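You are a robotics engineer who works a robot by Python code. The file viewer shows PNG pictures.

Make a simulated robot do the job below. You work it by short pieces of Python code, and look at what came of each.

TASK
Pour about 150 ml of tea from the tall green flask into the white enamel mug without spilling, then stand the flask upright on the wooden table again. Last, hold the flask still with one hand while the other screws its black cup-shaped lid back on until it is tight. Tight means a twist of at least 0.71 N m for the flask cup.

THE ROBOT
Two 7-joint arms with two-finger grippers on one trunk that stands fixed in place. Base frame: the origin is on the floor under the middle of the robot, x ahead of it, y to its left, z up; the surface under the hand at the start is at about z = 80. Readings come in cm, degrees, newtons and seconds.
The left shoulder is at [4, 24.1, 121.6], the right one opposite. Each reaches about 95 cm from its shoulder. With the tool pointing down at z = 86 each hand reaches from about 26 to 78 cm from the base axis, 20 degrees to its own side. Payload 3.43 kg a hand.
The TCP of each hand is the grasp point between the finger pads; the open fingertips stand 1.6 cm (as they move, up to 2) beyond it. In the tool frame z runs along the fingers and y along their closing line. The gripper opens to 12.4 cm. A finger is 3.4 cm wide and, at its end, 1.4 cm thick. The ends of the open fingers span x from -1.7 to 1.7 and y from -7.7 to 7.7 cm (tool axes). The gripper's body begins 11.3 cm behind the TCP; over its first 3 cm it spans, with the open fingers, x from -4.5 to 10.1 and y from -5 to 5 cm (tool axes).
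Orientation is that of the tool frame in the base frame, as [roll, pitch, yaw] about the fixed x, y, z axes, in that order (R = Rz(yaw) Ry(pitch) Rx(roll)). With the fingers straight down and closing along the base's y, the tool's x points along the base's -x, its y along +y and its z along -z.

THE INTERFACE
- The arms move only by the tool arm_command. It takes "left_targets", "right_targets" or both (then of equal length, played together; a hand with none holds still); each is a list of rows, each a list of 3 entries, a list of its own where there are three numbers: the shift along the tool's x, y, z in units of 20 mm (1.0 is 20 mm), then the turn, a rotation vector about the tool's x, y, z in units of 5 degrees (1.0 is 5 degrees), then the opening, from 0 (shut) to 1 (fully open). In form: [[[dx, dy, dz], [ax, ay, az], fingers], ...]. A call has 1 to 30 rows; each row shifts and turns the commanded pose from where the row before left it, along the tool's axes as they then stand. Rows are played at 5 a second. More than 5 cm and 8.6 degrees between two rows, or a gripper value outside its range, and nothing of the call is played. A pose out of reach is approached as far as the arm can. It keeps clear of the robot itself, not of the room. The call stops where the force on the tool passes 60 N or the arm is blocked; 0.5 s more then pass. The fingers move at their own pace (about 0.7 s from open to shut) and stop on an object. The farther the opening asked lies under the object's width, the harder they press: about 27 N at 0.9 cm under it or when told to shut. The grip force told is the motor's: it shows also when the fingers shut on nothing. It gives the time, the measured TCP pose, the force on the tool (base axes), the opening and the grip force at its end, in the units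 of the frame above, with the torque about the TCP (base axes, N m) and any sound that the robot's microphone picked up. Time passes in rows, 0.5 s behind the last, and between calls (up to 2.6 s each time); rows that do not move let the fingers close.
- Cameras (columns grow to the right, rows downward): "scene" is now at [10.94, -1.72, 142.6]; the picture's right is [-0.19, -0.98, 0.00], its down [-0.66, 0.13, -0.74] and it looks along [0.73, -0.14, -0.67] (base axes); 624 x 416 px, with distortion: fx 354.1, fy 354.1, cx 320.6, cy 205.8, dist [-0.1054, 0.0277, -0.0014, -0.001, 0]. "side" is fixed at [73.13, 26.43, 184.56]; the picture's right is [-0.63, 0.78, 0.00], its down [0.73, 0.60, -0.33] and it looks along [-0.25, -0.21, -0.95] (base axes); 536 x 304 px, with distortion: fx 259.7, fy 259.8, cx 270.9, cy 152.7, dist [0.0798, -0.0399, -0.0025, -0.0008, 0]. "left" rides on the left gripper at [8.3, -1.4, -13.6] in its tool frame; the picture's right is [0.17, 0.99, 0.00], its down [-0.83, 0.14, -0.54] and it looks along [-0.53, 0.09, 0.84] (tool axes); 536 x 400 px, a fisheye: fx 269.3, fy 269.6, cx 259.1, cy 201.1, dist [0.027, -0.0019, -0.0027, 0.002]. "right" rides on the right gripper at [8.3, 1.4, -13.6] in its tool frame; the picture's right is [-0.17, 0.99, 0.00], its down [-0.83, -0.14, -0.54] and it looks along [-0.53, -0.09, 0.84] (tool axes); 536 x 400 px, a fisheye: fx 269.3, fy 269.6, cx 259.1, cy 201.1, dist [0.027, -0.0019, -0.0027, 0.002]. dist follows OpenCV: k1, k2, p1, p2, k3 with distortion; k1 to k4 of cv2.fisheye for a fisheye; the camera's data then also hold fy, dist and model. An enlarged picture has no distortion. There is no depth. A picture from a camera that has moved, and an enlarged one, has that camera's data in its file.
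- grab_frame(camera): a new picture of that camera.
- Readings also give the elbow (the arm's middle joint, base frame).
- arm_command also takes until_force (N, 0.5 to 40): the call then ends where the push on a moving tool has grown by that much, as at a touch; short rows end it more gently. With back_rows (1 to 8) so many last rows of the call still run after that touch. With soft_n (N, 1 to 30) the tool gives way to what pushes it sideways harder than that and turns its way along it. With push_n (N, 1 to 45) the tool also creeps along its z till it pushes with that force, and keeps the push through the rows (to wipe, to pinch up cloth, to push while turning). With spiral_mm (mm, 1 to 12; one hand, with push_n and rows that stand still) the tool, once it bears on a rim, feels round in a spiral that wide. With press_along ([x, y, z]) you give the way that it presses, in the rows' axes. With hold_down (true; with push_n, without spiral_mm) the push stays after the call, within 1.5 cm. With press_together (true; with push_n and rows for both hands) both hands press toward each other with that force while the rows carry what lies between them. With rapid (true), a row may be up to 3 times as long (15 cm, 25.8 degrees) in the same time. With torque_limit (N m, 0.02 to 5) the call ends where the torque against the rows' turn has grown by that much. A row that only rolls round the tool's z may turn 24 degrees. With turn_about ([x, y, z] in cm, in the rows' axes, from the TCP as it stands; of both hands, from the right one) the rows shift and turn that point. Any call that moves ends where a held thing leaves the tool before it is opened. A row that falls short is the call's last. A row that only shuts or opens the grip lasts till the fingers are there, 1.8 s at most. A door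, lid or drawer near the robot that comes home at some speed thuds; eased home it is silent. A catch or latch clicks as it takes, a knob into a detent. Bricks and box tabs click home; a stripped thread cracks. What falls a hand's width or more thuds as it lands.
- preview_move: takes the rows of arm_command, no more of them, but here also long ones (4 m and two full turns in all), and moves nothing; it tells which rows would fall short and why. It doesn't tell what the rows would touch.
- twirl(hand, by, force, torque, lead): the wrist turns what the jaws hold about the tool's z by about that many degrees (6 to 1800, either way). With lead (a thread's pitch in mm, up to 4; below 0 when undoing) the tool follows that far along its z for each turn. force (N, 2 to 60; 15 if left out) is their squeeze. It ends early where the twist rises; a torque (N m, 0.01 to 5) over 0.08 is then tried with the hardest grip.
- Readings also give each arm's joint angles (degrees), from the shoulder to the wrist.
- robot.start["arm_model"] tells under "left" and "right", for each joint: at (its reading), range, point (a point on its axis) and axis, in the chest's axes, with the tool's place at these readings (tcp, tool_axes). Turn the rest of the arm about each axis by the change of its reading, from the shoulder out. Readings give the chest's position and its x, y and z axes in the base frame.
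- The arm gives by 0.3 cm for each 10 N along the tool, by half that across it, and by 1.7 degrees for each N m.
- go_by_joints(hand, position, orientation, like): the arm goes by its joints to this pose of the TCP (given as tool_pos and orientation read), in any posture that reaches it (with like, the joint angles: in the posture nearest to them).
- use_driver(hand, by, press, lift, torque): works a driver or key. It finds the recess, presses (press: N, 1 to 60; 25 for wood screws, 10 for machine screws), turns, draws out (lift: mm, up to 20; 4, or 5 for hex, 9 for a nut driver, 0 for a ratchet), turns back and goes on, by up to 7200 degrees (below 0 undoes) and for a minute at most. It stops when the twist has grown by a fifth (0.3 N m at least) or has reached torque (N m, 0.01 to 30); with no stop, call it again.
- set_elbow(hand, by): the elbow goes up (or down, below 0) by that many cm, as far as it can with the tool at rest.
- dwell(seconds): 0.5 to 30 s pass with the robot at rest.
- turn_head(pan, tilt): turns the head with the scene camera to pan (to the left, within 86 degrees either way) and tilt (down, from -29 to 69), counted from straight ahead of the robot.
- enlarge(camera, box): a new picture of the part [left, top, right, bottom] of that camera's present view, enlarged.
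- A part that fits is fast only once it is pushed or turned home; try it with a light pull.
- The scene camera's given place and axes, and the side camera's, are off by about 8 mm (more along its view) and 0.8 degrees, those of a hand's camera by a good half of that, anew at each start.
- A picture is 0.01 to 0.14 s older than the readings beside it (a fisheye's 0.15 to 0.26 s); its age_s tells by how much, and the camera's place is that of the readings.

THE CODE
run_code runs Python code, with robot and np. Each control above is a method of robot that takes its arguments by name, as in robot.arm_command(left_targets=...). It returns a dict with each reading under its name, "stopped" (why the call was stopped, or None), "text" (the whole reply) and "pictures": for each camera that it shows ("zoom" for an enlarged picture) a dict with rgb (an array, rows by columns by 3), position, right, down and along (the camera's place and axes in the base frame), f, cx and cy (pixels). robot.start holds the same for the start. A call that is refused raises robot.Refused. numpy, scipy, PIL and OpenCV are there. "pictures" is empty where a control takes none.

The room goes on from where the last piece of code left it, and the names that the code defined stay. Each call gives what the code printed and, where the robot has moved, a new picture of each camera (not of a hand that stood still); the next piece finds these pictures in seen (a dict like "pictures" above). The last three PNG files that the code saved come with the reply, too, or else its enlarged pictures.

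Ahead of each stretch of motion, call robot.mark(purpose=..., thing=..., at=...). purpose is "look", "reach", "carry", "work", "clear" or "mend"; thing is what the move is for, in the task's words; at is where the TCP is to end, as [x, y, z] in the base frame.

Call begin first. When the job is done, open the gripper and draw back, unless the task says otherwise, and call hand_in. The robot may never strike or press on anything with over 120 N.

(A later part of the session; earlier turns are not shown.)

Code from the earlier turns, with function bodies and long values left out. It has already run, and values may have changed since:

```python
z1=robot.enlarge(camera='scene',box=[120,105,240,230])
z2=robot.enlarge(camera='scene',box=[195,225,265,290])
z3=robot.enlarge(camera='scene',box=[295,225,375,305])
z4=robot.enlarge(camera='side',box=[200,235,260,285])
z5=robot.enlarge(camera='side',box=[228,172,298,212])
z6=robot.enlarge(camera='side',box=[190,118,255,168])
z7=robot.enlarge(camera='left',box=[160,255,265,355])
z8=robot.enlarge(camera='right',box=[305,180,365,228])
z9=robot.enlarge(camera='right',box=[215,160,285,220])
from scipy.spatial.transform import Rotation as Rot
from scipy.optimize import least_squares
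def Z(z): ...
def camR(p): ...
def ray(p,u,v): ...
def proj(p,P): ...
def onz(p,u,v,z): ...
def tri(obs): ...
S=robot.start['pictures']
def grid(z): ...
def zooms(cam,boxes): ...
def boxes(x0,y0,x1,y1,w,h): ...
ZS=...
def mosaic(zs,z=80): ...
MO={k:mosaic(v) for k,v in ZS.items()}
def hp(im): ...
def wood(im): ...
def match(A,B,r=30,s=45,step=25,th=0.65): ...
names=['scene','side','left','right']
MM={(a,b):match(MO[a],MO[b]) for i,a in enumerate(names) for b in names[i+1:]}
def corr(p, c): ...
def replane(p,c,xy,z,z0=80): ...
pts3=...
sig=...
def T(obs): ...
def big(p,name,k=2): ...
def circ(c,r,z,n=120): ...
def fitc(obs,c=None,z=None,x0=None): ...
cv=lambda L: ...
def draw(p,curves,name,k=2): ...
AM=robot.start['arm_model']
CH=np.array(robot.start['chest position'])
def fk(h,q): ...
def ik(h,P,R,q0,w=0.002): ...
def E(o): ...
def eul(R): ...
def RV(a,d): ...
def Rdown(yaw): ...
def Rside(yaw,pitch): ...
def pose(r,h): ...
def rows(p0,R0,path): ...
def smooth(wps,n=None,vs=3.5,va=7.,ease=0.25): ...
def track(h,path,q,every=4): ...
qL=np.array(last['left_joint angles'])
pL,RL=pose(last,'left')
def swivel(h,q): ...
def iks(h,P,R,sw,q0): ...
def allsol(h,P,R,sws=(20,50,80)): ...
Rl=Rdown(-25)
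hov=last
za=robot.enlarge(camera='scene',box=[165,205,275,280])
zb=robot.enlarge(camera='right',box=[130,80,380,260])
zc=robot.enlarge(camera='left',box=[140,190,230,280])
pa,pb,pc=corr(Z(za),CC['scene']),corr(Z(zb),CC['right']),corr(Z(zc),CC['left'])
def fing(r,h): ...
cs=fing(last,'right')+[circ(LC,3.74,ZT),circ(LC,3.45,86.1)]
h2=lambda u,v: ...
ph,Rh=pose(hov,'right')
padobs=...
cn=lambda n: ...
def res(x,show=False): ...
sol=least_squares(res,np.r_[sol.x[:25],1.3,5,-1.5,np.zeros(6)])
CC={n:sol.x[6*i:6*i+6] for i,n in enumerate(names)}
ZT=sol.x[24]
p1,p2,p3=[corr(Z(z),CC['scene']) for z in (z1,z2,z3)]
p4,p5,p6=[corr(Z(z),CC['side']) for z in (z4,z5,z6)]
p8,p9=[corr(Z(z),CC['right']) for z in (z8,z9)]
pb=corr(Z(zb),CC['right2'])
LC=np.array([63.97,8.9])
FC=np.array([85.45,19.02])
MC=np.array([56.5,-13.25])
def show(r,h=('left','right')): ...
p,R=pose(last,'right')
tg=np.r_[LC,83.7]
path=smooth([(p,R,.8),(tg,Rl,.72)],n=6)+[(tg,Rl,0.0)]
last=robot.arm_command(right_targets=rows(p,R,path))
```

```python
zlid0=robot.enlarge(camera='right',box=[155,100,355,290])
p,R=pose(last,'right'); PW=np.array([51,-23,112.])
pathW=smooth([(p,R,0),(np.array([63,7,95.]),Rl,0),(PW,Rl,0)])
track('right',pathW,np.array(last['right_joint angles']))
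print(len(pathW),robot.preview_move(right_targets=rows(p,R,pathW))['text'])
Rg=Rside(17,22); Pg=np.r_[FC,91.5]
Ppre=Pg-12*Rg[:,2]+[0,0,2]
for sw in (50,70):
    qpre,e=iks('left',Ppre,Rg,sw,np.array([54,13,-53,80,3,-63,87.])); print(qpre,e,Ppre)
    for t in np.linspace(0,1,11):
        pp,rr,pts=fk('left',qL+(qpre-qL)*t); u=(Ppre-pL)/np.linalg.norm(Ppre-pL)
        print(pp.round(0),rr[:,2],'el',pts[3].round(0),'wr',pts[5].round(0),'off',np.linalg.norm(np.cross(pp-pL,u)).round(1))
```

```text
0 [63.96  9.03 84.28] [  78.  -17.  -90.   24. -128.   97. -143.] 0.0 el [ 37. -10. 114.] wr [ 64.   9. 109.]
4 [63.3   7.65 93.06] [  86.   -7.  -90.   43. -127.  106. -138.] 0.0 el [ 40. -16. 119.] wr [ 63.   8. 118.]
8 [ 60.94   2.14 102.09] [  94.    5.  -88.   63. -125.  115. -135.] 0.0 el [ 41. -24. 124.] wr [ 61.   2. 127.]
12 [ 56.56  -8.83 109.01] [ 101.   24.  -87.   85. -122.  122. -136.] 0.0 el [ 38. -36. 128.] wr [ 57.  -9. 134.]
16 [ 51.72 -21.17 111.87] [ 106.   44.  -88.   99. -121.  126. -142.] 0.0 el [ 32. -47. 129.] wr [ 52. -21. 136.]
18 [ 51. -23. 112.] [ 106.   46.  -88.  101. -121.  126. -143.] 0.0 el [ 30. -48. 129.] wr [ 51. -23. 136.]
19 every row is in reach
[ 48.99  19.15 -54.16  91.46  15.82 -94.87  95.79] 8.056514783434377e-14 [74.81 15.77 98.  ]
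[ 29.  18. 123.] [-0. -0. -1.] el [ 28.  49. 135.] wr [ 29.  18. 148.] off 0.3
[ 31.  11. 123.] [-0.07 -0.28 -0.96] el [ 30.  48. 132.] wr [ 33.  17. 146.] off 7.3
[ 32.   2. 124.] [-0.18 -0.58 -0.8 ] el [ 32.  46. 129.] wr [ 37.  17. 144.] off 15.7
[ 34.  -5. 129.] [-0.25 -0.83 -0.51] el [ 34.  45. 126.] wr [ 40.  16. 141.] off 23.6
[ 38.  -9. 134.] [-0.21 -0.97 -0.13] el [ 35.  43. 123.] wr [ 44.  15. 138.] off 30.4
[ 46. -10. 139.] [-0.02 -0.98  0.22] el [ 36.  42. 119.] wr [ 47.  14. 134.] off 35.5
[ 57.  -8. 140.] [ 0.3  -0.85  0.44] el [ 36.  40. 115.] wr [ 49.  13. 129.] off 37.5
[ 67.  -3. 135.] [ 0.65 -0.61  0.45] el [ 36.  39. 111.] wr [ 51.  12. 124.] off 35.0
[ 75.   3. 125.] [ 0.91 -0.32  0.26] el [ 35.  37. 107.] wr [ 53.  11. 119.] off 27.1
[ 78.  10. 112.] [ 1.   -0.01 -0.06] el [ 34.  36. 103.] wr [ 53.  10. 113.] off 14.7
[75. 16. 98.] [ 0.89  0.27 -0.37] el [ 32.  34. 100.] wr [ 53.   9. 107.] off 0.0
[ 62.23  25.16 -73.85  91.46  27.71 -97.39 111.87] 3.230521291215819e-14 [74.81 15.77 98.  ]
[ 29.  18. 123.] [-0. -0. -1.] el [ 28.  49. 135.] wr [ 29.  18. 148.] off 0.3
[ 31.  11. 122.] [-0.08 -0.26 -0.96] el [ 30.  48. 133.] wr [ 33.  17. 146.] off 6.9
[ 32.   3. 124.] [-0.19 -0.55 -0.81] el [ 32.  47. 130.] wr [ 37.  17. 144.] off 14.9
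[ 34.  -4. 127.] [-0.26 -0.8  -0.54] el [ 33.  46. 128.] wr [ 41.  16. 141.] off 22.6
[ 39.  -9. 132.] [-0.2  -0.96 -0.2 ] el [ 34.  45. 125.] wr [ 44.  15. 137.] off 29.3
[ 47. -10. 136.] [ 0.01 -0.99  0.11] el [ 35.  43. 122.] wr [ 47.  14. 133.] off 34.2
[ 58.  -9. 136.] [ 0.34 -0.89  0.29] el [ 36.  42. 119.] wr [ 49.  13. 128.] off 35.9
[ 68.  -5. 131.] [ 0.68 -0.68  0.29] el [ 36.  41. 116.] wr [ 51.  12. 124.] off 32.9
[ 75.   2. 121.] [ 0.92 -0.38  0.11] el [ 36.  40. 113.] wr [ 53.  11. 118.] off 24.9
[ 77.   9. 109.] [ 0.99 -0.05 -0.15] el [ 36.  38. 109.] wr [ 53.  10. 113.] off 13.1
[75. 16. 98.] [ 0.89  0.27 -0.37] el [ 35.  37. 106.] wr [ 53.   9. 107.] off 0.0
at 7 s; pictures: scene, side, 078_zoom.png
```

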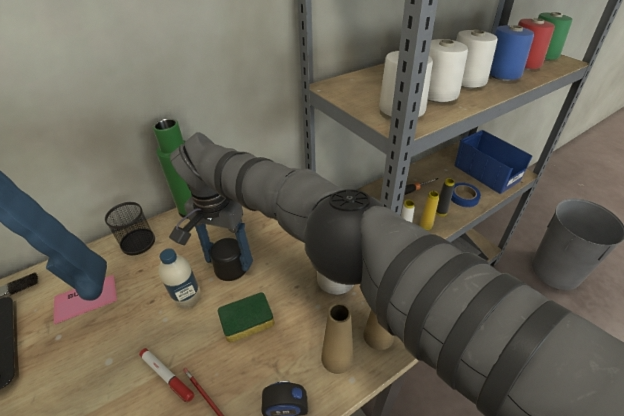

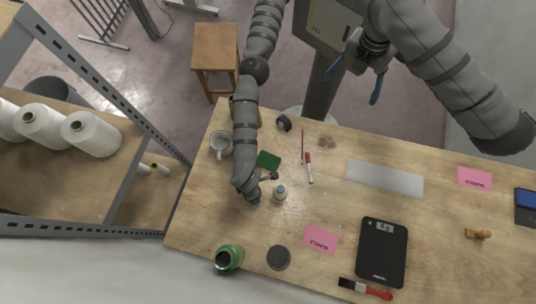

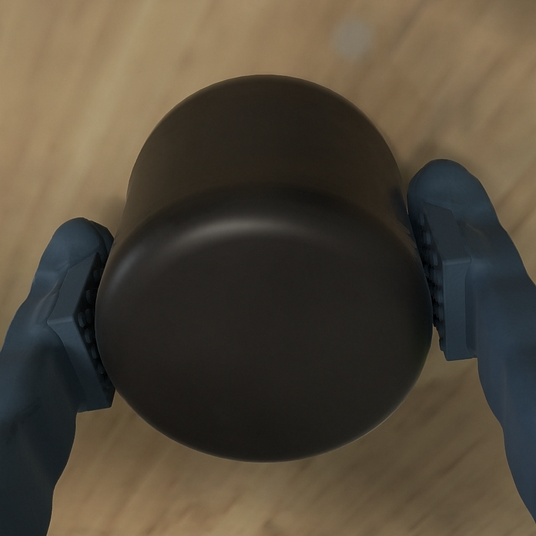

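```python
robot.mark(purpose='carry',thing='black cup-shaped lid',at=PW.tolist())
p,R=pose(last,'right')
last=robot.arm_command(right_targets=rows(p,R,pathW)); show(last,'right')
```

```text
t 11.5 stopped None
right_tool_pos: [51.02, -23.22, 111.85]
right_orientation: [179.7, -0.1, 154.9]
right_wrist_force: [-0.6, -0.7, -1.0]
right_torque: [0.0, 0.03, -0.01]
right_width: 7.22
right_gripper_force: 26.6
right_joint angles: [105.7, 46.6, -87.7, 101.1, -121.0, 126.2, -143.6]
right_elbow: [30.57, -48.33, 129.06]
right joints allow a turn about the tool's z of: [340.0, -30.0]
at 12 s; pictures: scene, right, side
```

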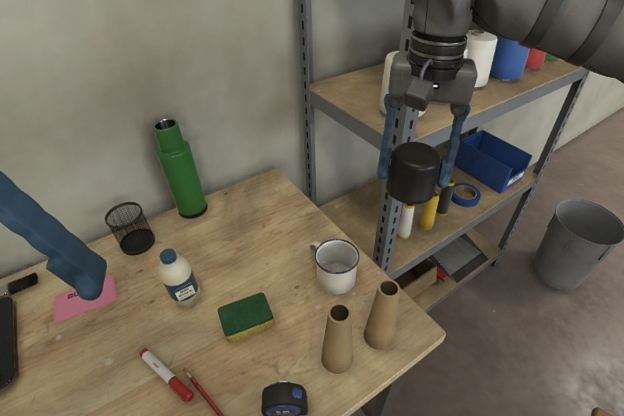

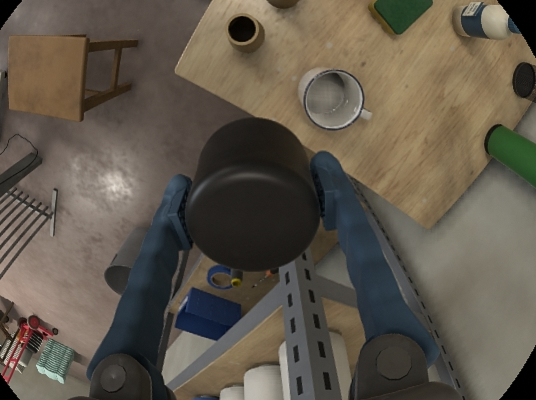

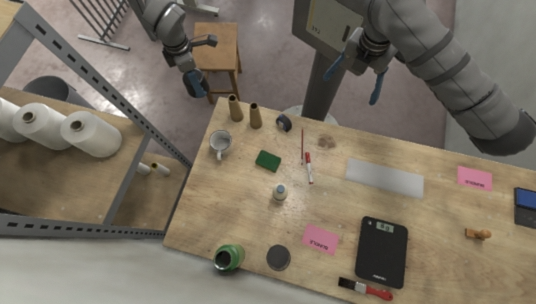

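```python
from scipy.optimize import minimize
def mkfast(h):
    m=AM[h]; P=np.array(m['point']); A=np.array(m['axis']); A/=np.linalg.norm(A,axis=1)[:,None]; at=np.array(m['at']); tcp=np.array(m['tcp']); TA=np.array(m['tool_axes']).T
    def f(Q):
        Q=np.atleast_2d(Q); n=len(Q); R=np.tile(np.eye(3),(n,1,1)); t=np.zeros((n,3)); pts=[]
        for i in range(7):
            pts.append(R@P[i]+t+CH); Ri=Rot.from_rotvec(np.radians(Q[:,i]-at[i])[:,None]*A[i]).as_matrix()
            t=np.einsum('nij,nj->ni',R,P[i]-Ri@P[i])+t; R=R@Ri
        return R@tcp+t+CH,R@TA,np.stack(pts,1)
    return f
fkL=mkfast('left')
def seg(qa,qb,n=15):
    p,R,pts=fkL(qa+(qb-qa)*np.linspace(0,1,n)[:,None]); d=p[-1]-p[0]; L=np.linalg.norm(d)
    s=np.clip((p-p[0])@d/L**2,0,1); off=np.linalg.norm(p-p[0]-s[:,None]*d,axis=1).max()
    off2=np.linalg.norm(p-p[0]-np.linspace(0,1,n)[:,None]*d,axis=1).max()
    r=Rot.from_matrix(R); return p,R,pts,off,np.linalg.norm(np.diff(p,axis=0),axis=1).sum(),np.degrees((r[:-1].inv()*r[1:]).magnitude()).sum(),off2
def cost(qv,sh=False):
    p,R,pts,off,L,A,off2=seg(qL,qv)
    L2=np.linalg.norm(Ppre-p[-1]); A2=np.degrees(Rot.from_matrix(R[-1].T@Rg).magnitude())
    pen=max(0,off-16.5)**2+max(0,99-pts[:,3,2].min())**2+max(0,106-p[:,2].min())**2+max(0,2-p[:,1].min())**2+max(0,(p[:,:2]@[.916,.401]).max()-72)**2+max(0,108-pts[:,5,2].min())**2+max(0,32-pts[:,3,1].min())**2
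    if sh:
        print(qv.round(0),'off',off,off2,L,A,L2,A2,pen)
        for i in range(0,15,2): print(p[i].round(0),R[i][:,2],R[i][:,0],pts[i,3].round(0),pts[i,5].round(0))
    return L+L2+0.2*(A+A2)+5*pen
bd=[(a+10,b-10) for a,b in AM['left']['range']]; bd[5]=(-100,-25)
rng=np.random.default_rng(0); outs=[]
for k in range(12):
    x0=np.array([50,30,-50,110,rng.uniform(-150,100),-30,rng.uniform(-100,150)]); s=minimize(cost,x0,bounds=bd,method='L-BFGS-B'); outs.append((s.fun,s.x))
outs.sort(key=lambda a:a[0]); print([round(a[0]) for a in outs]); cost(outs[0][1],True); 
```

```text
[88, 88, 88, 88, 88, 88, 88, 88, 88, 92, 126, 126]
[ 111.   51. -137.  103.  -94.  -25. -119.] off 7.972621689617559 11.41303040972212 45.9211335253757 81.47693318203939 12.511804839152834 67.91189557682505 0.0010962696699084564
[ 29.  18. 123.] [-0. -0. -1.] [-1.   -0.09  0.  ] [ 28.  49. 135.] [ 29.  18. 148.]
[ 37.  14. 120.] [ 0.1  -0.16 -0.98] [-0.99 -0.05 -0.1 ] [ 28.  49. 134.] [ 34.  18. 144.]
[ 44.  11. 117.] [ 0.21 -0.33 -0.92] [-0.98 -0.05 -0.21] [ 28.  49. 133.] [ 39.  19. 140.]
[ 51.   9. 115.] [ 0.32 -0.47 -0.82] [-0.94 -0.08 -0.33] [ 28.  50. 132.] [ 44.  20. 135.]
[ 57.   8. 112.] [ 0.43 -0.58 -0.69] [-0.89 -0.13 -0.44] [ 29.  50. 131.] [ 47.  22. 129.]
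[ 62.   9. 110.] [ 0.52 -0.66 -0.54] [-0.81 -0.19 -0.56] [ 28.  50. 130.] [ 49.  25. 123.]
[ 65.  11. 108.] [ 0.59 -0.72 -0.37] [-0.71 -0.24 -0.66] [ 28.  51. 129.] [ 50.  29. 117.]
[ 65.  15. 106.] [ 0.61 -0.77 -0.2 ] [-0.59 -0.28 -0.75] [ 28.  51. 128.] [ 50.  33. 111.]
at 12 s; pictures: none, as the robot has not moved
```

```python
bd[4]=(-50,70); bd[6]=(20,160); bd[5]=(-100,-22)
outs=[]
for k in range(8):
    x0=np.array([50,30,-50,110,rng.uniform(-50,50),-30,rng.uniform(30,150)]); s=minimize(cost,x0,bounds=bd,method='L-BFGS-B'); outs.append((s.fun,s.x))
outs.sort(key=lambda a:a[0]); print([round(a[0]) for a in outs]); cost(outs[0][1],True)
# two joint segments
def cost2(x,sh=False):
    qv=x[:7]; c=0
    for k,(a,b) in enumerate(((qL,qv),(qv,qpre))):
        p,R,pts,off,L,A,off2=seg(a,b)
        c+=L+0.2*A+5*(max(0,off-15)**2+max(0,99-pts[:,3,2].min())**2+max(0,2-p[:,1].min())**2+max(0,32-pts[:,3,1].min())**2)
        if sh:
            print(b.round(0),off,off2,L,A)
            for i in range(0,15,2): print(p[i].round(0),R[i][:,2],R[i][:,0],pts[i,3].round(0),pts[i,5].round(0))
    return c
s=minimize(cost2,(qL+qpre)/2,bounds=[(a+8,b-8) for a,b in AM['left']['range']],method='L-BFGS-B'); print(cost2(s.x,True)); qv2=s.x
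```

```text
[125, 125, 128, 128, 128, 128, 128, 129]
[-44. 107.  25. 134. -40. -22.  40.] off 4.845641930113675 4.847254764930793 32.08653445362968 213.61244149503506 25.568553504267054 125.19534820613862 0
[ 29.  18. 123.] [-0. -0. -1.] [-1.   -0.09  0.  ] [ 28.  49. 135.] [ 29.  18. 148.]
[ 32.  15. 119.] [-0.08 -0.4  -0.91] [-0.9  -0.36  0.24] [ 27.  53. 125.] [ 34.  25. 142.]
[ 35.  14. 118.] [-0.04 -0.71 -0.7 ] [-0.59 -0.55  0.59] [ 22.  56. 118.] [ 36.  32. 135.]
[ 39.  16. 117.] [ 0.13 -0.86 -0.49] [-0.1  -0.51  0.86] [ 15.  59. 115.] [ 36.  37. 129.]
[ 43.  19. 116.] [ 0.35 -0.87 -0.35] [ 0.35 -0.23  0.91] [  9.  60. 117.] [ 35.  40. 125.]
[ 47.  21. 115.] [ 0.54 -0.79 -0.28] [0.61 0.15 0.78] [  7.  61. 122.] [ 34.  41. 122.]
[ 50.  22. 113.] [ 0.67 -0.7  -0.23] [0.7  0.49 0.52] [  9.  60. 126.] [ 34.  39. 119.]
[ 53.  20. 110.] [ 0.75 -0.64 -0.18] [0.66 0.73 0.17] [ 15.  59. 128.] [ 34.  36. 115.]
[ 37.  76. -49. 113. -26.  70. -44.] 5.110865707536465 6.995749945840705 21.593926613450805 167.76150099847638
[ 29.  18. 123.] [-0. -0. -1.] [-1.   -0.09  0.  ] [ 28.  49. 135.] [ 29.  18. 148.]
[ 29.  17. 121.] [-0.23 -0.18 -0.96] [-0.93 -0.25  0.27] [ 28.  51. 129.] [ 34.  22. 144.]
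[ 28.  16. 119.] [-0.42 -0.37 -0.83] [-0.75 -0.38  0.55] [ 27.  53. 124.] [ 39.  25. 139.]
[ 29.  15. 118.] [-0.53 -0.56 -0.64] [-0.44 -0.45  0.77] [ 25.  54. 120.] [ 42.  29. 134.]
[ 30.  15. 117.] [-0.54 -0.73 -0.41] [-0.04 -0.46  0.89] [ 22.  56. 117.] [ 44.  33. 127.]
[ 33.  15. 116.] [-0.45 -0.87 -0.19] [ 0.39 -0.38  0.84] [ 19.  57. 115.] [ 44.  36. 121.]
[ 37.  17. 114.] [-0.27 -0.96 -0.02] [ 0.75 -0.23  0.62] [ 15.  58. 114.] [ 43.  40. 115.]
[ 41.  20. 111.] [-0.03 -1.    0.06] [ 0.96 -0.01  0.26] [ 12.  59. 114.] [ 42.  44. 110.]
[ 62.  25. -74.  91.  28. -97. 112.] 4.094477956026257 12.448874208032906 40.5955526930565 161.62313511892833
[ 41.  20. 111.] [-0.03 -1.    0.06] [ 0.96 -0.01  0.26] [ 12.  59. 114.] [ 42.  44. 110.]
[ 51.  17. 109.] [ 0.27 -0.96  0.07] [ 0.96  0.27 -0.04] [ 15.  58. 111.] [ 44.  41. 108.]
[ 60.  16. 108.] [ 0.54 -0.84  0.06] [ 0.79  0.48 -0.38] [ 19.  55. 109.] [ 47.  37. 106.]
[ 67.  16. 105.] [ 0.75 -0.66 -0.02] [ 0.48  0.56 -0.68] [ 22.  53. 107.] [ 49.  32. 105.]
[ 72.  16. 102.] [ 0.89 -0.44 -0.13] [ 0.11  0.49 -0.87] [ 26.  49. 106.] [ 51.  27. 105.]
[75. 16. 99.] [ 0.94 -0.21 -0.26] [-0.19  0.3  -0.93] [ 29.  46. 105.] [ 52.  21. 105.]
[76. 16. 97.] [ 0.93  0.04 -0.35] [-0.36  0.08 -0.93] [ 32.  41. 106.] [ 53.  15. 106.]
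[75. 16. 98.] [ 0.89  0.27 -0.37] [-0.36 -0.11 -0.93] [ 35.  37. 106.] [ 53.   9. 107.]
128.06640652998826
at 12 s; pictures: none, as the robot has not moved
```

```python
def handpts(h,w):
    s=1 if h=='right' else -1; L=[]
    for sy in (1,-1):
        for z in np.linspace(-11,1.8,7):
            y=(w/2)*(z+11)/11+3.8*(-z)/11
            for x in (-1.7,1.7):
                for t in (0,1.6): L.append([x,sy*(y+t),z])
    L+=[[x,y,z] for x in (-4.5,0,4.5) for y in (-5,0,5) for z in (-11.3,-14.3,-18,-22,-26)]
    L+=[[x,s*1.4+y,z] for x in (6.3,10.6) for y in (-2,2) for z in (-12,-17)]
    return np.array(L)
OB={'oil':((57.7,18.1),3.4,90.5),'oilcap':((57.7,18.1),1.5,93.5),'cone1':((39.4,-9.8),2.5,95.5),'cone2':((42.1,-18.3),2.5,95.7),'mesh':((75.6,31.5),4.3,89.4),'mug':(tuple(MC),4.45,87.9),'handle':((61.5,-10.2),1.8,87.3),'sponge':((48.8,5.7),5.5,83.3),'tape':((31.5,-.5),4,87.)}
def clear(P,extra={}):
    o={}
    for k,(c,r,z) in {**OB,**extra}.items():
        a=np.linalg.norm(P[:,:2]-c,axis=1)-r; b=P[:,2]-z
        o[k]=np.where((a<0)&(b<0),np.maximum(a,b),np.hypot(np.maximum(a,0),np.maximum(b,0))).min()
    o['table']=P[:,2].min()-ZT; o['wall']=89.3-(P[:,:2]@[.916,.401]).max(); return o
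def pathclear(path,pts,extra={}):
    o=clear(np.vstack([w[0]+pts@w[1].T for w in path]),extra); return {k:round(float(v),1) for k,v in o.items()}
Ppre=np.array([68,14.5,107.]); Rpre=Rside(5,16)
qpre,e=iks('left',Ppre,Rpre,62,np.array([54,13,-53,80,3,-63,87.]))
s=minimize(lambda x:cost2(x)+0.1*(np.linalg.norm((x-qL)[:4])+np.linalg.norm((x-qpre)[:4])),(qL+qpre)/2,bounds=[(a+8,b-8) for a,b in AM['left']['range']],method='L-BFGS-B'); print(cost2(s.x,True)); qv2=s.x
for a,b in ((qL,qv2),(qv2,qpre)):
    p,R,*_=seg(a,b,30); print(pathclear(list(zip(p,R)),handpts('left',12.4),{'flask':(FC,3.85,105.3)}))
Rg=Rside(17,22); Pg=np.r_[FC+0.6*np.array([np.cos(np.radians(17)),np.sin(np.radians(17))]),91.0]
pathG=smooth([(Ppre,Rpre,1),(Pg-7*Rg[:,2]+[0,0,2],Rg,.9),(Pg,Rg,.85)],vs=3)
track('left',pathG,qpre,2); print(pathclear(pathG,handpts('left',10.6),{'flask':(FC,3.85,105.3)}))
```

```text
[ 56.  77. -67. 112. -20.  62. -35.] 5.358054074755126 8.36746918183452 24.131846078352673 174.59972005370997
[ 29.  18. 123.] [-0. -0. -1.] [-1.   -0.09  0.  ] [ 28.  49. 135.] [ 29.  18. 148.]
[ 29.  17. 121.] [-0.21 -0.17 -0.96] [-0.93 -0.27  0.26] [ 28.  51. 130.] [ 34.  21. 144.]
[ 29.  16. 119.] [-0.39 -0.36 -0.85] [-0.74 -0.42  0.52] [ 27.  53. 126.] [ 38.  25. 140.]
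[ 29.  14. 119.] [-0.5  -0.56 -0.66] [-0.42 -0.51  0.75] [ 25.  55. 123.] [ 41.  28. 135.]
[ 31.  14. 119.] [-0.51 -0.74 -0.44] [-0.   -0.51  0.86] [ 22.  56. 120.] [ 44.  32. 130.]
[ 35.  14. 118.] [-0.4  -0.89 -0.22] [ 0.45 -0.4   0.8 ] [ 20.  57. 118.] [ 44.  36. 124.]
[ 39.  16. 117.] [-0.2  -0.98 -0.05] [ 0.81 -0.2   0.55] [ 17.  58. 117.] [ 44.  40. 118.]
[ 44.  19. 113.] [ 0.06 -1.    0.03] [0.98 0.07 0.17] [ 14.  59. 117.] [ 43.  44. 112.]
[ 55.  33. -61. 115.  26. -99.  99.] 4.504364591598654 10.305280836121653 30.15934514824059 139.97303224907188
[ 44.  19. 113.] [ 0.06 -1.    0.03] [0.98 0.07 0.17] [ 14.  59. 117.] [ 43.  44. 112.]
[ 52.  16. 113.] [ 0.3  -0.95  0.04] [ 0.95  0.29 -0.06] [ 17.  58. 114.] [ 44.  39. 112.]
[ 58.  14. 113.] [ 0.52 -0.85  0.05] [ 0.82  0.48 -0.33] [ 20.  56. 112.] [ 45.  35. 111.]
[ 63.  13. 112.] [ 0.71 -0.7   0.02] [ 0.58  0.56 -0.59] [ 23.  54. 111.] [ 46.  30. 111.]
[ 67.  13. 111.] [ 0.85 -0.52 -0.03] [ 0.29  0.53 -0.8 ] [ 25.  51. 109.] [ 46.  26. 112.]
[ 69.  13. 109.] [ 0.94 -0.32 -0.12] [ 0.02  0.39 -0.92] [ 28.  48. 107.] [ 46.  21. 112.]
[ 69.  14. 108.] [ 0.97 -0.11 -0.21] [-0.18  0.19 -0.97] [ 30.  45. 106.] [ 46.  17. 113.]
[ 68.  14. 107.] [ 0.96  0.08 -0.28] [-0.27 -0.02 -0.96] [ 31.  42. 104.] [ 45.  12. 114.]
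117.20574168714964
{'oil': 16.4, 'oilcap': 14.7, 'cone1': 24.6, 'cone2': 31.5, 'mesh': 27.5, 'mug': 32.4, 'handle': 34.2, 'sponge': 22.5, 'tape': 25.0, 'flask': 30.1, 'table': 24.8, 'wall': 24.9}
{'oil': 8.8, 'oilcap': 5.9, 'cone1': 20.0, 'cone2': 26.7, 'mesh': 16.9, 'mug': 22.4, 'handle': 23.3, 'sponge': 16.6, 'tape': 21.8, 'flask': 9.3, 'table': 19.3, 'wall': 13.7}
0 [ 68.28  14.55 106.67] [ 55.  32. -61. 114.  26. -99.  99.] 0.0 el [ 32.  41. 104.] wr [ 45.  12. 114.]
2 [ 70.63  15.02 104.1 ] [ 55.  29. -62. 107.  25. -99. 100.] 0.0 el [ 32.  40. 104.] wr [ 48.  11. 112.]
4 [ 74.4   15.89 100.39] [ 56.  25. -63.  95.  23. -96. 102.] 0.0 el [ 33.  37. 103.] wr [ 52.  10. 109.]
6 [78.39 16.92 96.83] [ 58.  22. -65.  83.  20. -88. 102.] 0.0 el [ 34.  35. 104.] wr [ 57.  10. 106.]
8 [82.62 18.11 93.42] [ 60.  18. -69.  69.  15. -75. 101.] 0.0 el [ 36.  33. 105.] wr [ 61.  11. 103.]
10 [85.64 19.07 91.27] [ 62.  15. -71.  56.  12. -65. 100.] 0.0 el [ 36.  31. 106.] wr [ 64.  12. 100.]
11 [86.02 19.2  91.  ] [ 62.  14. -71.  55.  11. -64. 100.] 0.0 el [ 37.  30. 106.] wr [ 64.  13. 100.]
{'oil': 3.7, 'oilcap': 3.3, 'cone1': 18.5, 'cone2': 24.0, 'mesh': 4.6, 'mug': 18.0, 'handle': 17.4, 'sponge': 11.9, 'tape': 21.7, 'flask': 1.2, 'table': 5.6, 'wall': -0.3}
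at 12 s; pictures: none, as the robot has not moved
```

```python
Rg=Rside(20,22); Pg=np.r_[FC+0.6*np.array([np.cos(np.radians(20)),np.sin(np.radians(20))]),91.0]
robot.mark(purpose='reach',thing='tall green flask',at=Pg.tolist())
pv_,Rv_,_=fk('left',qv2)
last=robot.go_by_joints(hand='left',position=pv_.tolist(),orientation=eul(Rv_).tolist(),like=qv2.tolist()); show(last,'left')
if np.abs(np.array(last['left_joint angles'])-qv2).max()<12 and not last['stopped']:
    last=robot.go_by_joints(hand='left',position=Ppre.tolist(),orientation=eul(Rpre).tolist(),like=qpre.tolist()); show(last,'left')
```

```text
t 14.5 stopped None
left_tool_pos: [44.43, 19.09, 113.12]
left_orientation: [88.3, -9.6, 4.2]
left_wrist_force: [0.4, -0.7, 0.2]
left_torque: [-0.01, 0.01, -0.02]
left_width: 12.42
left_gripper_force: 0.0
left_joint angles: [54.7, 77.5, -65.0, 112.3, -20.3, 61.9, -35.1]
left_elbow: [13.35, 59.42, 116.58]
t 18.9 stopped None
left_tool_pos: [68.06, 14.38, 106.98]
left_orientation: [179.7, 73.9, -175.3]
left_wrist_force: [-0.2, -0.4, 0.6]
left_torque: [0.0, 0.0, 0.0]
left_width: 12.42
left_gripper_force: 0.1
left_joint angles: [71.8, 37.4, -81.3, 115.0, 33.0, -99.1, 114.2]
left_elbow: [33.7, 43.98, 112.47]
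at 19 s; pictures: scene, left, side
```

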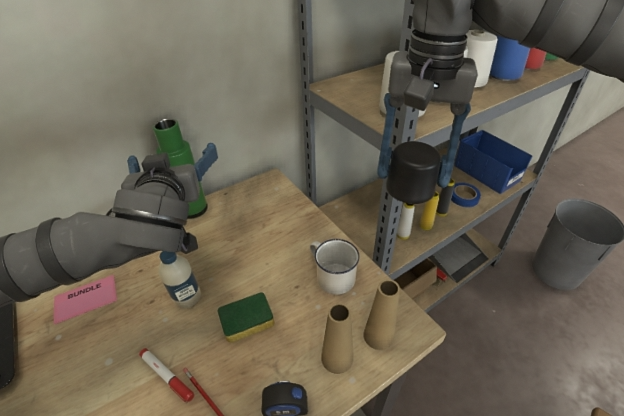

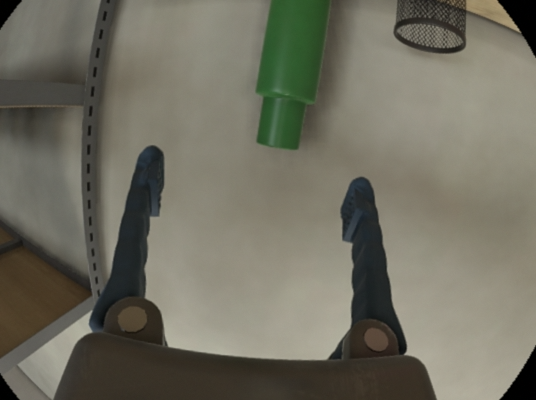

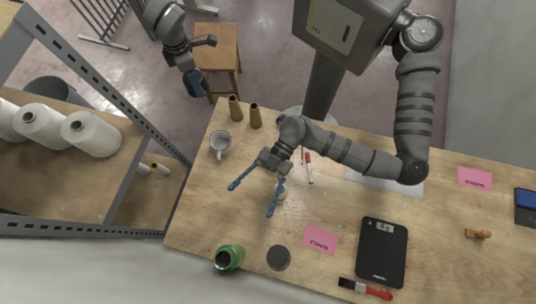

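```python
zd=robot.enlarge(camera='left',box=[205,0,375,170]); pd_=corr(Z(zd),CC['left'])
draw(pd_,[circ(FC,3.82,91),circ(FC,3.82,99.2),circ(FC,2.75,105.3),circ(FC,2.75,100)],'a.png')
p,R=pose(last,'left'); qL2=np.array(last['left_joint angles'])
pathG=smooth([(p,R,1),(Pg-7*Rg[:,2]+[0,0,2],Rg,.9),(Pg,Rg,.83)],vs=2.6)
track('left',pathG,qL2,3); print(pathclear(pathG,handpts('left',10.4),{'flask':(FC,3.85,105.3)}))
print(robot.preview_move(left_targets=rows(p,R,pathG))['text'])
d0=robot.dwell(seconds=3); show(d0,'left')
```

```text
0 [ 68.27  14.4  106.74] [  72.   37.  -81.  114.   33. -100.  114.] 0.0 el [ 34.  44. 112.] wr [ 45.  12. 114.]
3 [ 71.55  14.91 103.26] [  70.   31.  -81.  104.   34. -102.  117.] 0.0 el [ 35.  40. 111.] wr [ 49.  10. 111.]
6 [76.47 16.06 98.61] [ 69.  25. -82.  87.  32. -96. 118.] 0.0 el [ 37.  37. 110.] wr [ 55.   9. 108.]
9 [81.7  17.57 94.18] [ 70.  19. -86.  70.  27. -82. 115.] 0.0 el [ 38.  33. 110.] wr [ 60.  10. 103.]
12 [85.74 19.11 91.19] [ 70.  14. -89.  53.  23. -68. 113.] 0.0 el [ 38.  30. 109.] wr [ 64.  11. 100.]
13 [86.01 19.23 91.  ] [ 70.  13. -90.  52.  22. -67. 112.] 0.0 el [ 38.  30. 109.] wr [ 65.  11. 100.]
{'oil': 5.0, 'oilcap': 3.8, 'cone1': 18.0, 'cone2': 23.1, 'mesh': 4.8, 'mug': 16.9, 'handle': 16.2, 'sponge': 11.9, 'tape': 21.7, 'flask': 1.1, 'table': 5.6, 'wall': 0.1}
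every row is in reach
t 21.9 stopped None
left_tool_pos: [68.08, 14.39, 106.97]
left_orientation: [179.7, 73.9, -175.2]
left_wrist_force: [0.6, 0.6, -0.4]
left_mean force: [-0.1, 0.01, 0.06]
left_torque: [-0.02, 0.04, 0.03]
left_width: 12.42
left_gripper_force: 0.0
left_joint angles: [71.8, 37.4, -81.3, 115.0, 33.0, -99.1, 114.2]
left_elbow: [33.63, 44.23, 112.54]
at 22 s; pictures: scene, side, a.png
```

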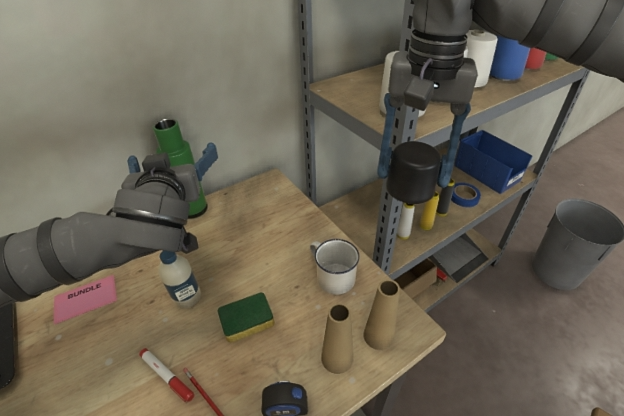

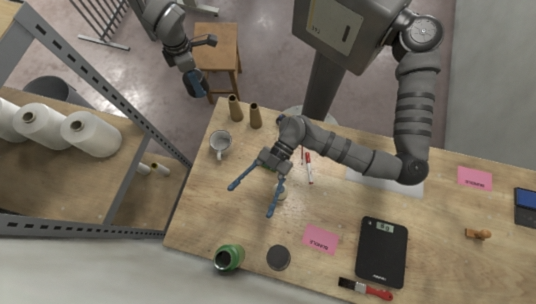

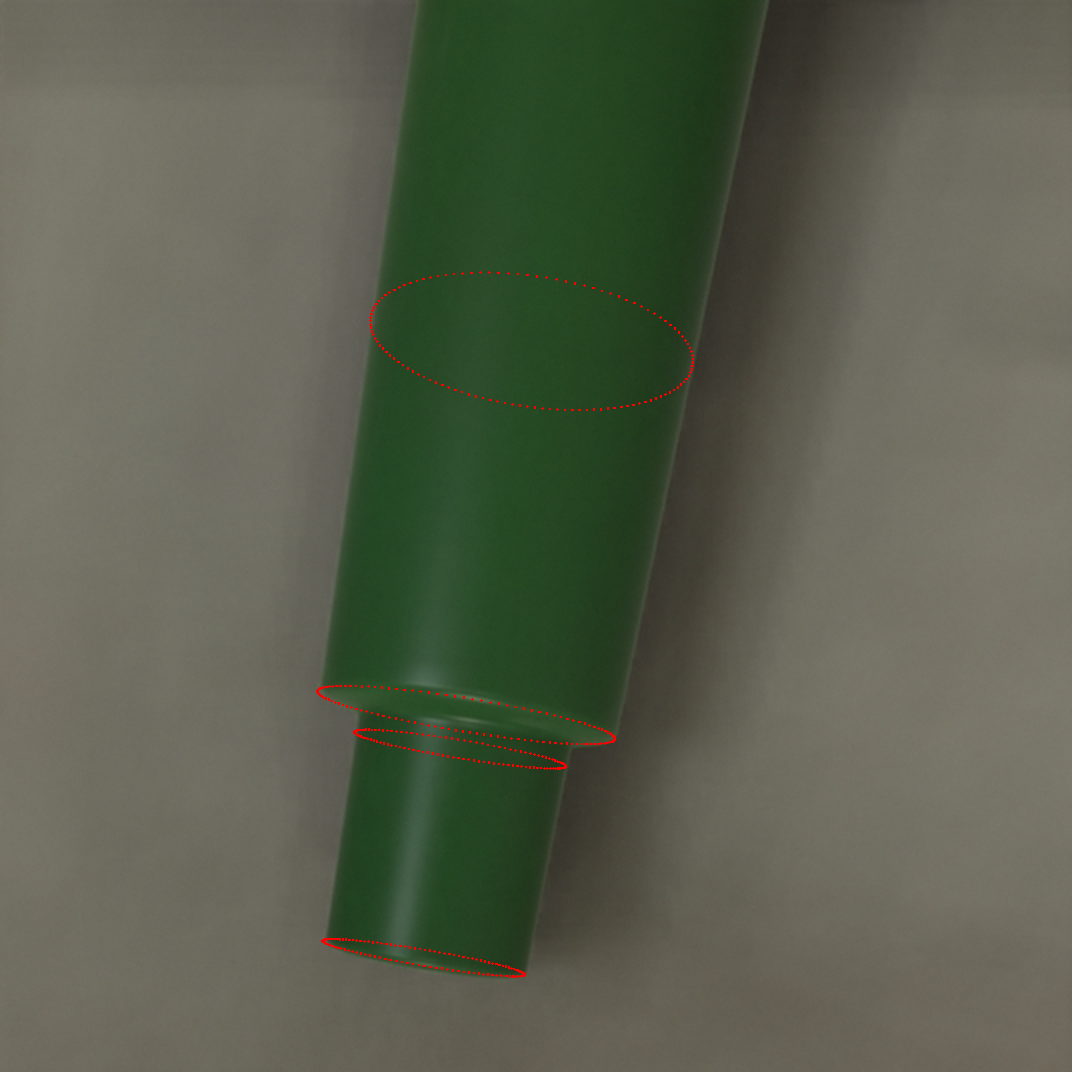

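```python
p,R=pose(d0,'left')
last=robot.arm_command(left_targets=rows(p,R,pathG+[(Pg,Rg,.72),(Pg,Rg,0.0)])); show(last,'left'); fgrip=last
ze=robot.enlarge(camera='left',box=[110,0,410,340]); pe=corr(Z(ze),CC['left'])
draw(pe,[circ(FC,3.82,ZT+1),circ(FC,3.82,91),circ(FC,3.82,99.2),circ(FC,2.75,105.3)],'a.png')
zf=robot.enlarge(camera='side',box=[200,235,260,285]); draw(corr(Z(zf),CC['side']),[circ(FC,2.22,105.3),circ(FC,3.85,80.5)],'b.png')
```

```text
t 26.5 stopped None
left_tool_pos: [85.89, 19.28, 91.07]
left_orientation: [179.9, 68.0, -160.4]
left_wrist_force: [-0.4, -2.1, 2.8]
left_mean force: [0.45, -1.46, 1.64]
left_torque: [-0.02, 0.01, -0.01]
left_width: 7.29
left_gripper_force: 27.3
left_joint angles: [70.4, 14.0, -89.4, 52.9, 22.5, -67.2, 112.1]
left_elbow: [37.99, 29.92, 109.48]
left joints allow a turn about the tool's z of: [310.0, -120.0]
at 27 s; pictures: scene, left, side, a.png, b.png
```

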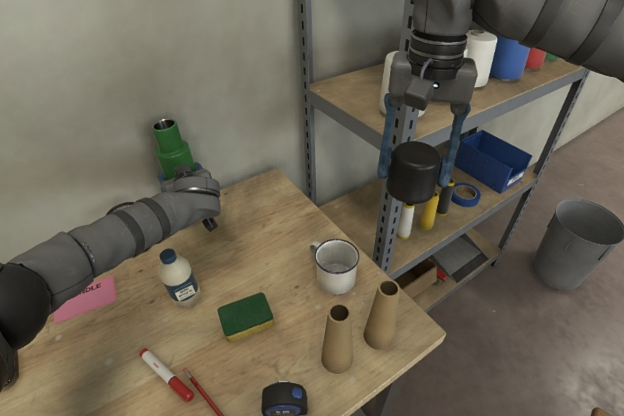

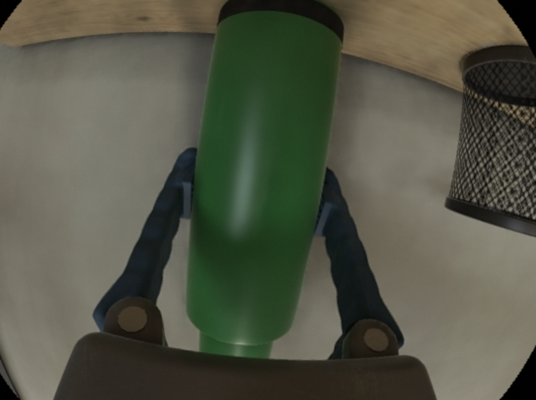

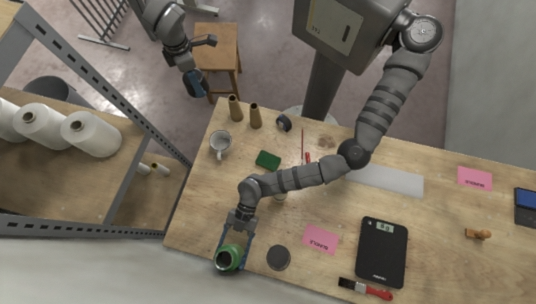

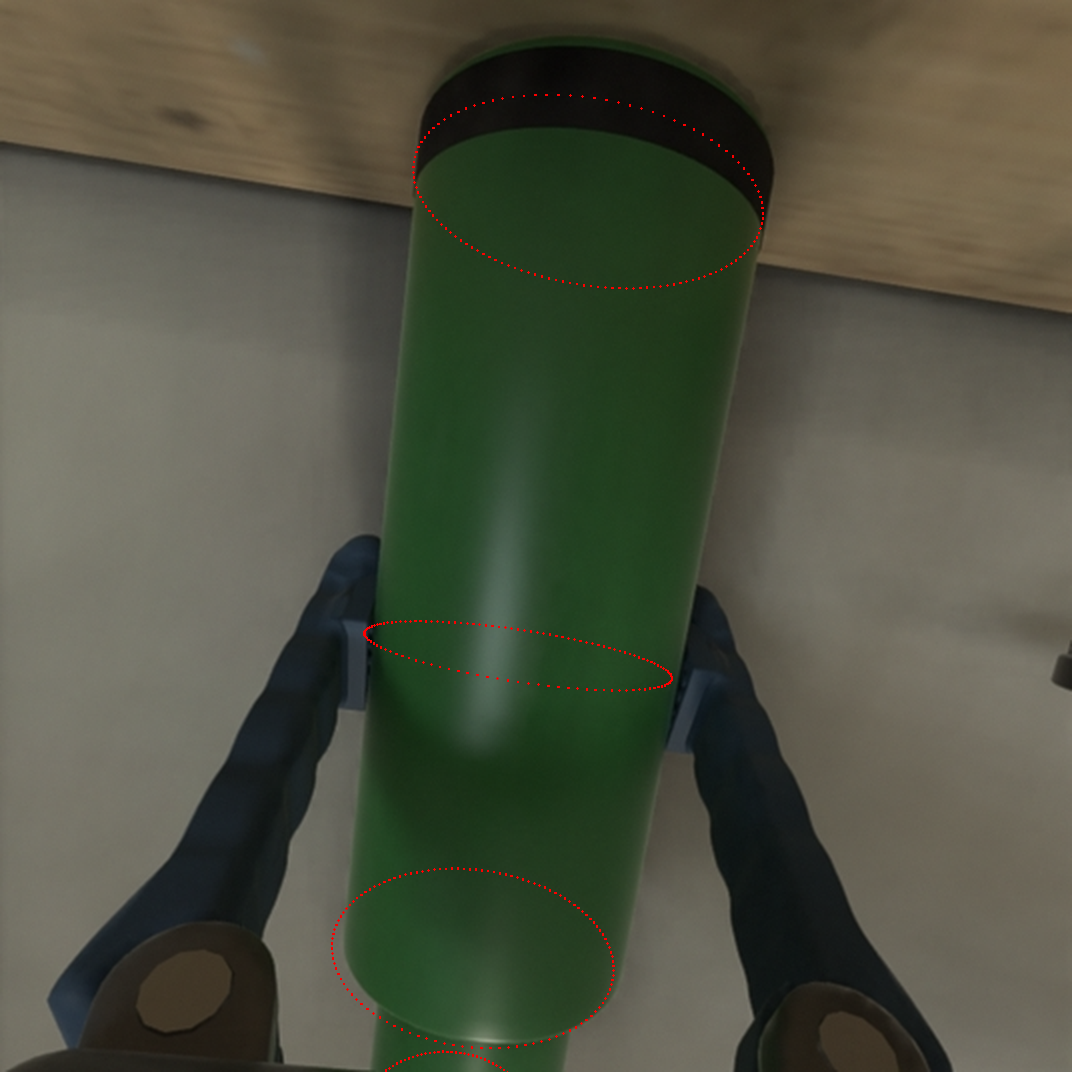

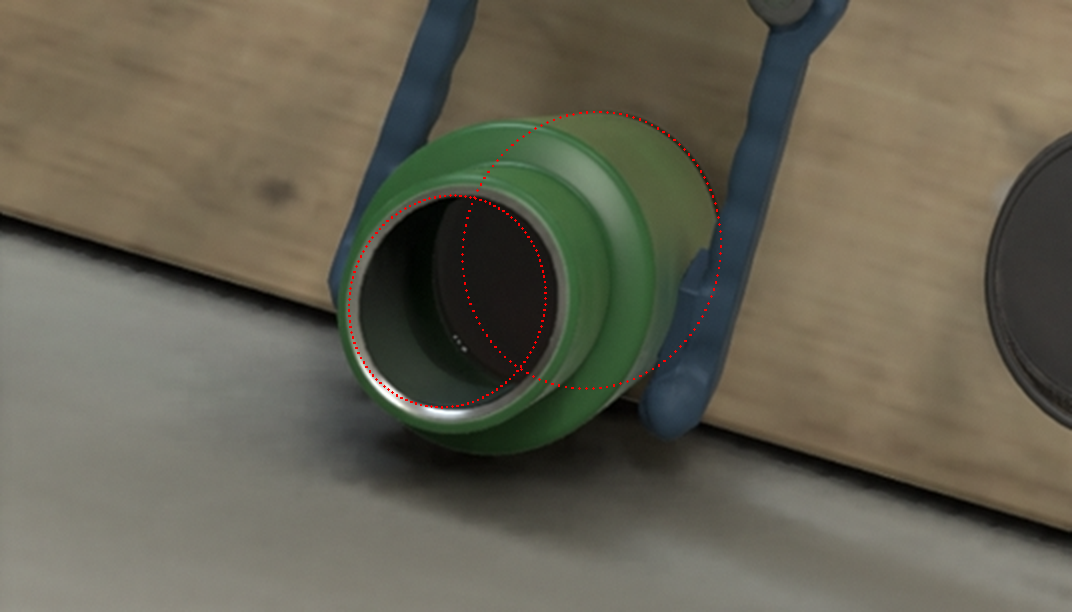

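```python
pg,Rgm=pose(fgrip,'left')
a_t=Rgm.T@[0,0,1.]; a_t[1]=0; a_t/=np.linalg.norm(a_t); b_t=Rgm.T@(np.r_[FC,ZT]-pg); print(a_t,b_t); b_t[1]=0
HF=105.3-ZT
def flaskpts(a_t,b_t,n=24):
    u=np.cross(a_t,[0,1,0]); u/=np.linalg.norm(u); v=np.cross(a_t,u); t=np.linspace(0,2*np.pi,n,endpoint=False)
    return np.vstack([b_t+a_t*h+r*(np.cos(t)[:,None]*u+np.sin(t)[:,None]*v) for h,r in [(h,3.85) for h in np.linspace(0,19.1,10)]+[(h,2.75) for h in np.linspace(19.8,HF,7)]])
def retained(th,ri=3.25,fl=0.6):
    g=np.arange(-3.5,3.5,.05); X,Y=np.meshgrid(g,g); r=np.hypot(X,Y); t=np.radians(th)
    top=HF+(X-2.22)*np.tan(t)
    return (np.clip(top,fl,19.2)-fl)[r<ri].sum()*.0025+(np.clip(top,19.2,HF)-19.2)[r<2.22].sum()*.0025
print('V0',np.pi*3.25**2*(89.4-80.6)); print([(t,round(retained(t))) for t in (70,75,78,80,81,82,83,84,85,86,87,88,89)])
PHI=-108; ALPHA=-33
dv=np.array([np.cos(np.radians(PHI)),np.sin(np.radians(PHI)),0]); nv=np.cross([0,0,1],dv)
def pourpose(th):
    R=RV(nv,th)@Rside(ALPHA,22); a=R@a_t; dn=dv*(a[2])-np.array([0,0,1])*(a@dv); dn/=np.linalg.norm(dn)
    k=max(0,80-th)
    lip=np.r_[MC,90.2]-dv*(1.3+0.0008*k*k)+np.array([0,0,0.16*k+0.0012*k*k])
    return lip-2.75*dn-R@(b_t+a_t*HF),R,0.
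for th in (0,20,40,60,70,80,88): w=pourpose(th); print(th,w[0],pathclear([w],flaskpts(a_t,b_t)),'\n   ',pathclear([w],handpts('left',7.4)))
pathC=smooth([(pg,Rgm,0),(pg+[-2.2,-1.2,4],Rgm,0),(np.array([72,5,99.]),RV(nv,8)@Rside(-12,22),0),(pourpose(40)[0]+[1,2,3],pourpose(40)[1],0),pourpose(66)],n=30)
track('left',pathC,np.array(last['left_joint angles']),3)
print(pathclear(pathC,flaskpts(a_t,b_t)),pathclear(pathC,handpts('left',7.4)))
rw=rows(pg,Rgm,pathC); print(max(np.linalg.norm(r[0])*2 for r in rw),max(np.linalg.norm(r[1])*5 for r in rw))
print(robot.preview_move(left_targets=rows(pg,Rgm,pathC[1::2]+[pourpose(t) for t in (75,82,90)]))['text'])
```

```text
[-0.93  0.   -0.37] [10.42 -0.1   3.67]
V0 292.01103715117165
[(70, 573), (75, 503), (78, 433), (80, 372), (81, 340), (82, 307), (83, 273), (84, 240), (85, 208), (86, 176), (87, 145), (88, 116), (89, 88)]
0 [59.75 -4.8  96.45] {'oil': 15.5, 'oilcap': 17.4, 'cone1': 14.3, 'cone2': 15.7, 'mesh': 31.4, 'mug': 0.9, 'handle': 0.5, 'sponge': 5.7, 'tape': 20.3, 'table': 5.4, 'wall': 32.9} 
    {'oil': 11.5, 'oilcap': 12.1, 'cone1': 8.1, 'cone2': 13.2, 'mesh': 30.3, 'mug': 6.3, 'handle': 7.1, 'sponge': 7.8, 'tape': 8.8, 'table': 11.1, 'wall': 30.8}
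20 [60.52 -2.45 91.64] {'oil': 10.0, 'oilcap': 11.9, 'cone1': 14.5, 'cone2': 15.8, 'mesh': 25.5, 'mug': 4.2, 'handle': 3.6, 'sponge': 3.8, 'tape': 21.1, 'table': -0.0, 'wall': 28.9} 
    {'oil': 8.8, 'oilcap': 9.8, 'cone1': 8.5, 'cone2': 13.6, 'mesh': 27.4, 'mug': 2.8, 'handle': 2.9, 'sponge': 3.5, 'tape': 9.2, 'table': 6.8, 'wall': 29.6}
40 [61.21 -0.34 89.3 ] {'oil': 5.8, 'oilcap': 7.7, 'cone1': 14.0, 'cone2': 14.0, 'mesh': 20.6, 'mug': 4.4, 'handle': 4.1, 'sponge': 4.1, 'tape': 21.3, 'table': -1.6, 'wall': 25.5} 
    {'oil': 7.6, 'oilcap': 9.0, 'cone1': 6.0, 'cone2': 13.0, 'mesh': 25.3, 'mug': 4.2, 'handle': 3.2, 'sponge': 2.3, 'tape': 8.0, 'table': 4.1, 'wall': 28.2}
60 [61.67  1.11 89.03] {'oil': 3.4, 'oilcap': 5.3, 'cone1': 12.9, 'cone2': 12.6, 'mesh': 17.7, 'mug': 2.8, 'handle': 3.1, 'sponge': 5.1, 'tape': 20.9, 'table': 0.3, 'wall': 23.2} 
    {'oil': 6.3, 'oilcap': 8.2, 'cone1': 4.2, 'cone2': 12.4, 'mesh': 24.7, 'mug': 6.6, 'handle': 5.8, 'sponge': 3.4, 'tape': 7.2, 'table': 3.2, 'wall': 27.7}
70 [61.8   1.48 89.52] {'oil': 2.7, 'oilcap': 4.6, 'cone1': 12.7, 'cone2': 12.3, 'mesh': 17.1, 'mug': 2.5, 'handle': 2.4, 'sponge': 5.8, 'tape': 20.7, 'table': 2.2, 'wall': 22.5} 
    {'oil': 6.4, 'oilcap': 8.1, 'cone1': 3.7, 'cone2': 12.2, 'mesh': 25.1, 'mug': 7.4, 'handle': 7.0, 'sponge': 3.4, 'tape': 6.8, 'table': 3.7, 'wall': 27.8}
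80 [61.83  1.6  90.31] {'oil': 2.5, 'oilcap': 4.4, 'cone1': 12.6, 'cone2': 11.9, 'mesh': 17.2, 'mug': 1.7, 'handle': 2.0, 'sponge': 6.6, 'tape': 20.6, 'table': 4.7, 'wall': 22.3} 
    {'oil': 7.4, 'oilcap': 8.5, 'cone1': 3.3, 'cone2': 12.0, 'mesh': 25.9, 'mug': 7.3, 'handle': 8.0, 'sponge': 3.8, 'tape': 6.4, 'table': 4.6, 'wall': 28.2}
88 [61.79  1.45 92.32] {'oil': 2.7, 'oilcap': 4.4, 'cone1': 12.5, 'cone2': 11.7, 'mesh': 17.6, 'mug': 2.2, 'handle': 2.7, 'sponge': 8.1, 'tape': 20.7, 'table': 8.2, 'wall': 22.3} 
    {'oil': 8.2, 'oilcap': 9.6, 'cone1': 2.9, 'cone2': 11.4, 'mesh': 26.7, 'mug': 7.6, 'handle': 8.5, 'sponge': 5.5, 'tape': 7.0, 'table': 6.6, 'wall': 28.7}
0 [85.8  19.24 91.26] [ 70.  14. -89.  54.  23. -68. 112.] 0.0 el [ 38.  30. 109.] wr [ 64.  12. 100.]
3 [84.46 18.56 94.09] [ 71.  17. -87.  62.  26. -74. 112.] 0.0 el [ 38.  32. 110.] wr [ 63.  11. 103.]
6 [81.43 15.98 96.44] [ 71.  20. -86.  73.  28. -83. 113.] 0.0 el [ 38.  34. 110.] wr [ 60.   9. 106.]
9 [77.19 10.44 98.2 ] [ 72.  24. -88.  87.  28. -82. 109.] 0.0 el [ 37.  36. 111.] wr [ 54.   8. 107.]
12 [73.03  5.68 98.97] [ 75.  28. -92.  97.  26. -75. 102.] 0.0 el [ 37.  38. 113.] wr [ 50.   8. 108.]
15 [68.67  3.64 98.03] [ 77.  30. -97. 105.  26. -73.  94.] 0.0 el [ 36.  40. 114.] wr [ 47.   9. 107.]
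18 [64.2   2.27 94.91] [  78.   30. -103.  111.   26.  -77.   86.] 0.0 el [ 36.  40. 114.] wr [ 43.   8. 105.]
21 [62.15  1.62 92.04] [  79.   27. -109.  111.   27.  -82.   78.] 0.0 el [ 37.  38. 114.] wr [ 41.   7. 103.]
24 [61.83  1.41 90.29] [  78.   22. -112.  109.   29.  -91.   73.] 0.0 el [ 38.  35. 113.] wr [ 40.   4. 101.]
27 [61.76  1.36 89.44] [  77.   19. -113.  106.   30.  -99.   71.] 0.0 el [ 38.  33. 112.] wr [39.  3. 99.]
29 [61.76  1.36 89.28] [  77.   18. -114.  106.   31. -100.   71.] 0.0 el [ 38.  33. 112.] wr [39.  2. 98.]
{'oil': 3.0, 'oilcap': 4.9, 'cone1': 12.8, 'cone2': 12.4, 'mesh': 7.4, 'mug': 2.5, 'handle': 2.7, 'sponge': 5.5, 'tape': 20.8, 'table': 0.2, 'wall': -0.3} {'oil': 5.3, 'oilcap': 3.9, 'cone1': 3.9, 'cone2': 12.3, 'mesh': 5.7, 'mug': 6.6, 'handle': 5.4, 'sponge': 3.3, 'tape': 6.9, 'table': 3.4, 'wall': 0.3}
2.443141125882619 5.374006914243516
every row is in reach
at 27 s; pictures: scene, side
```

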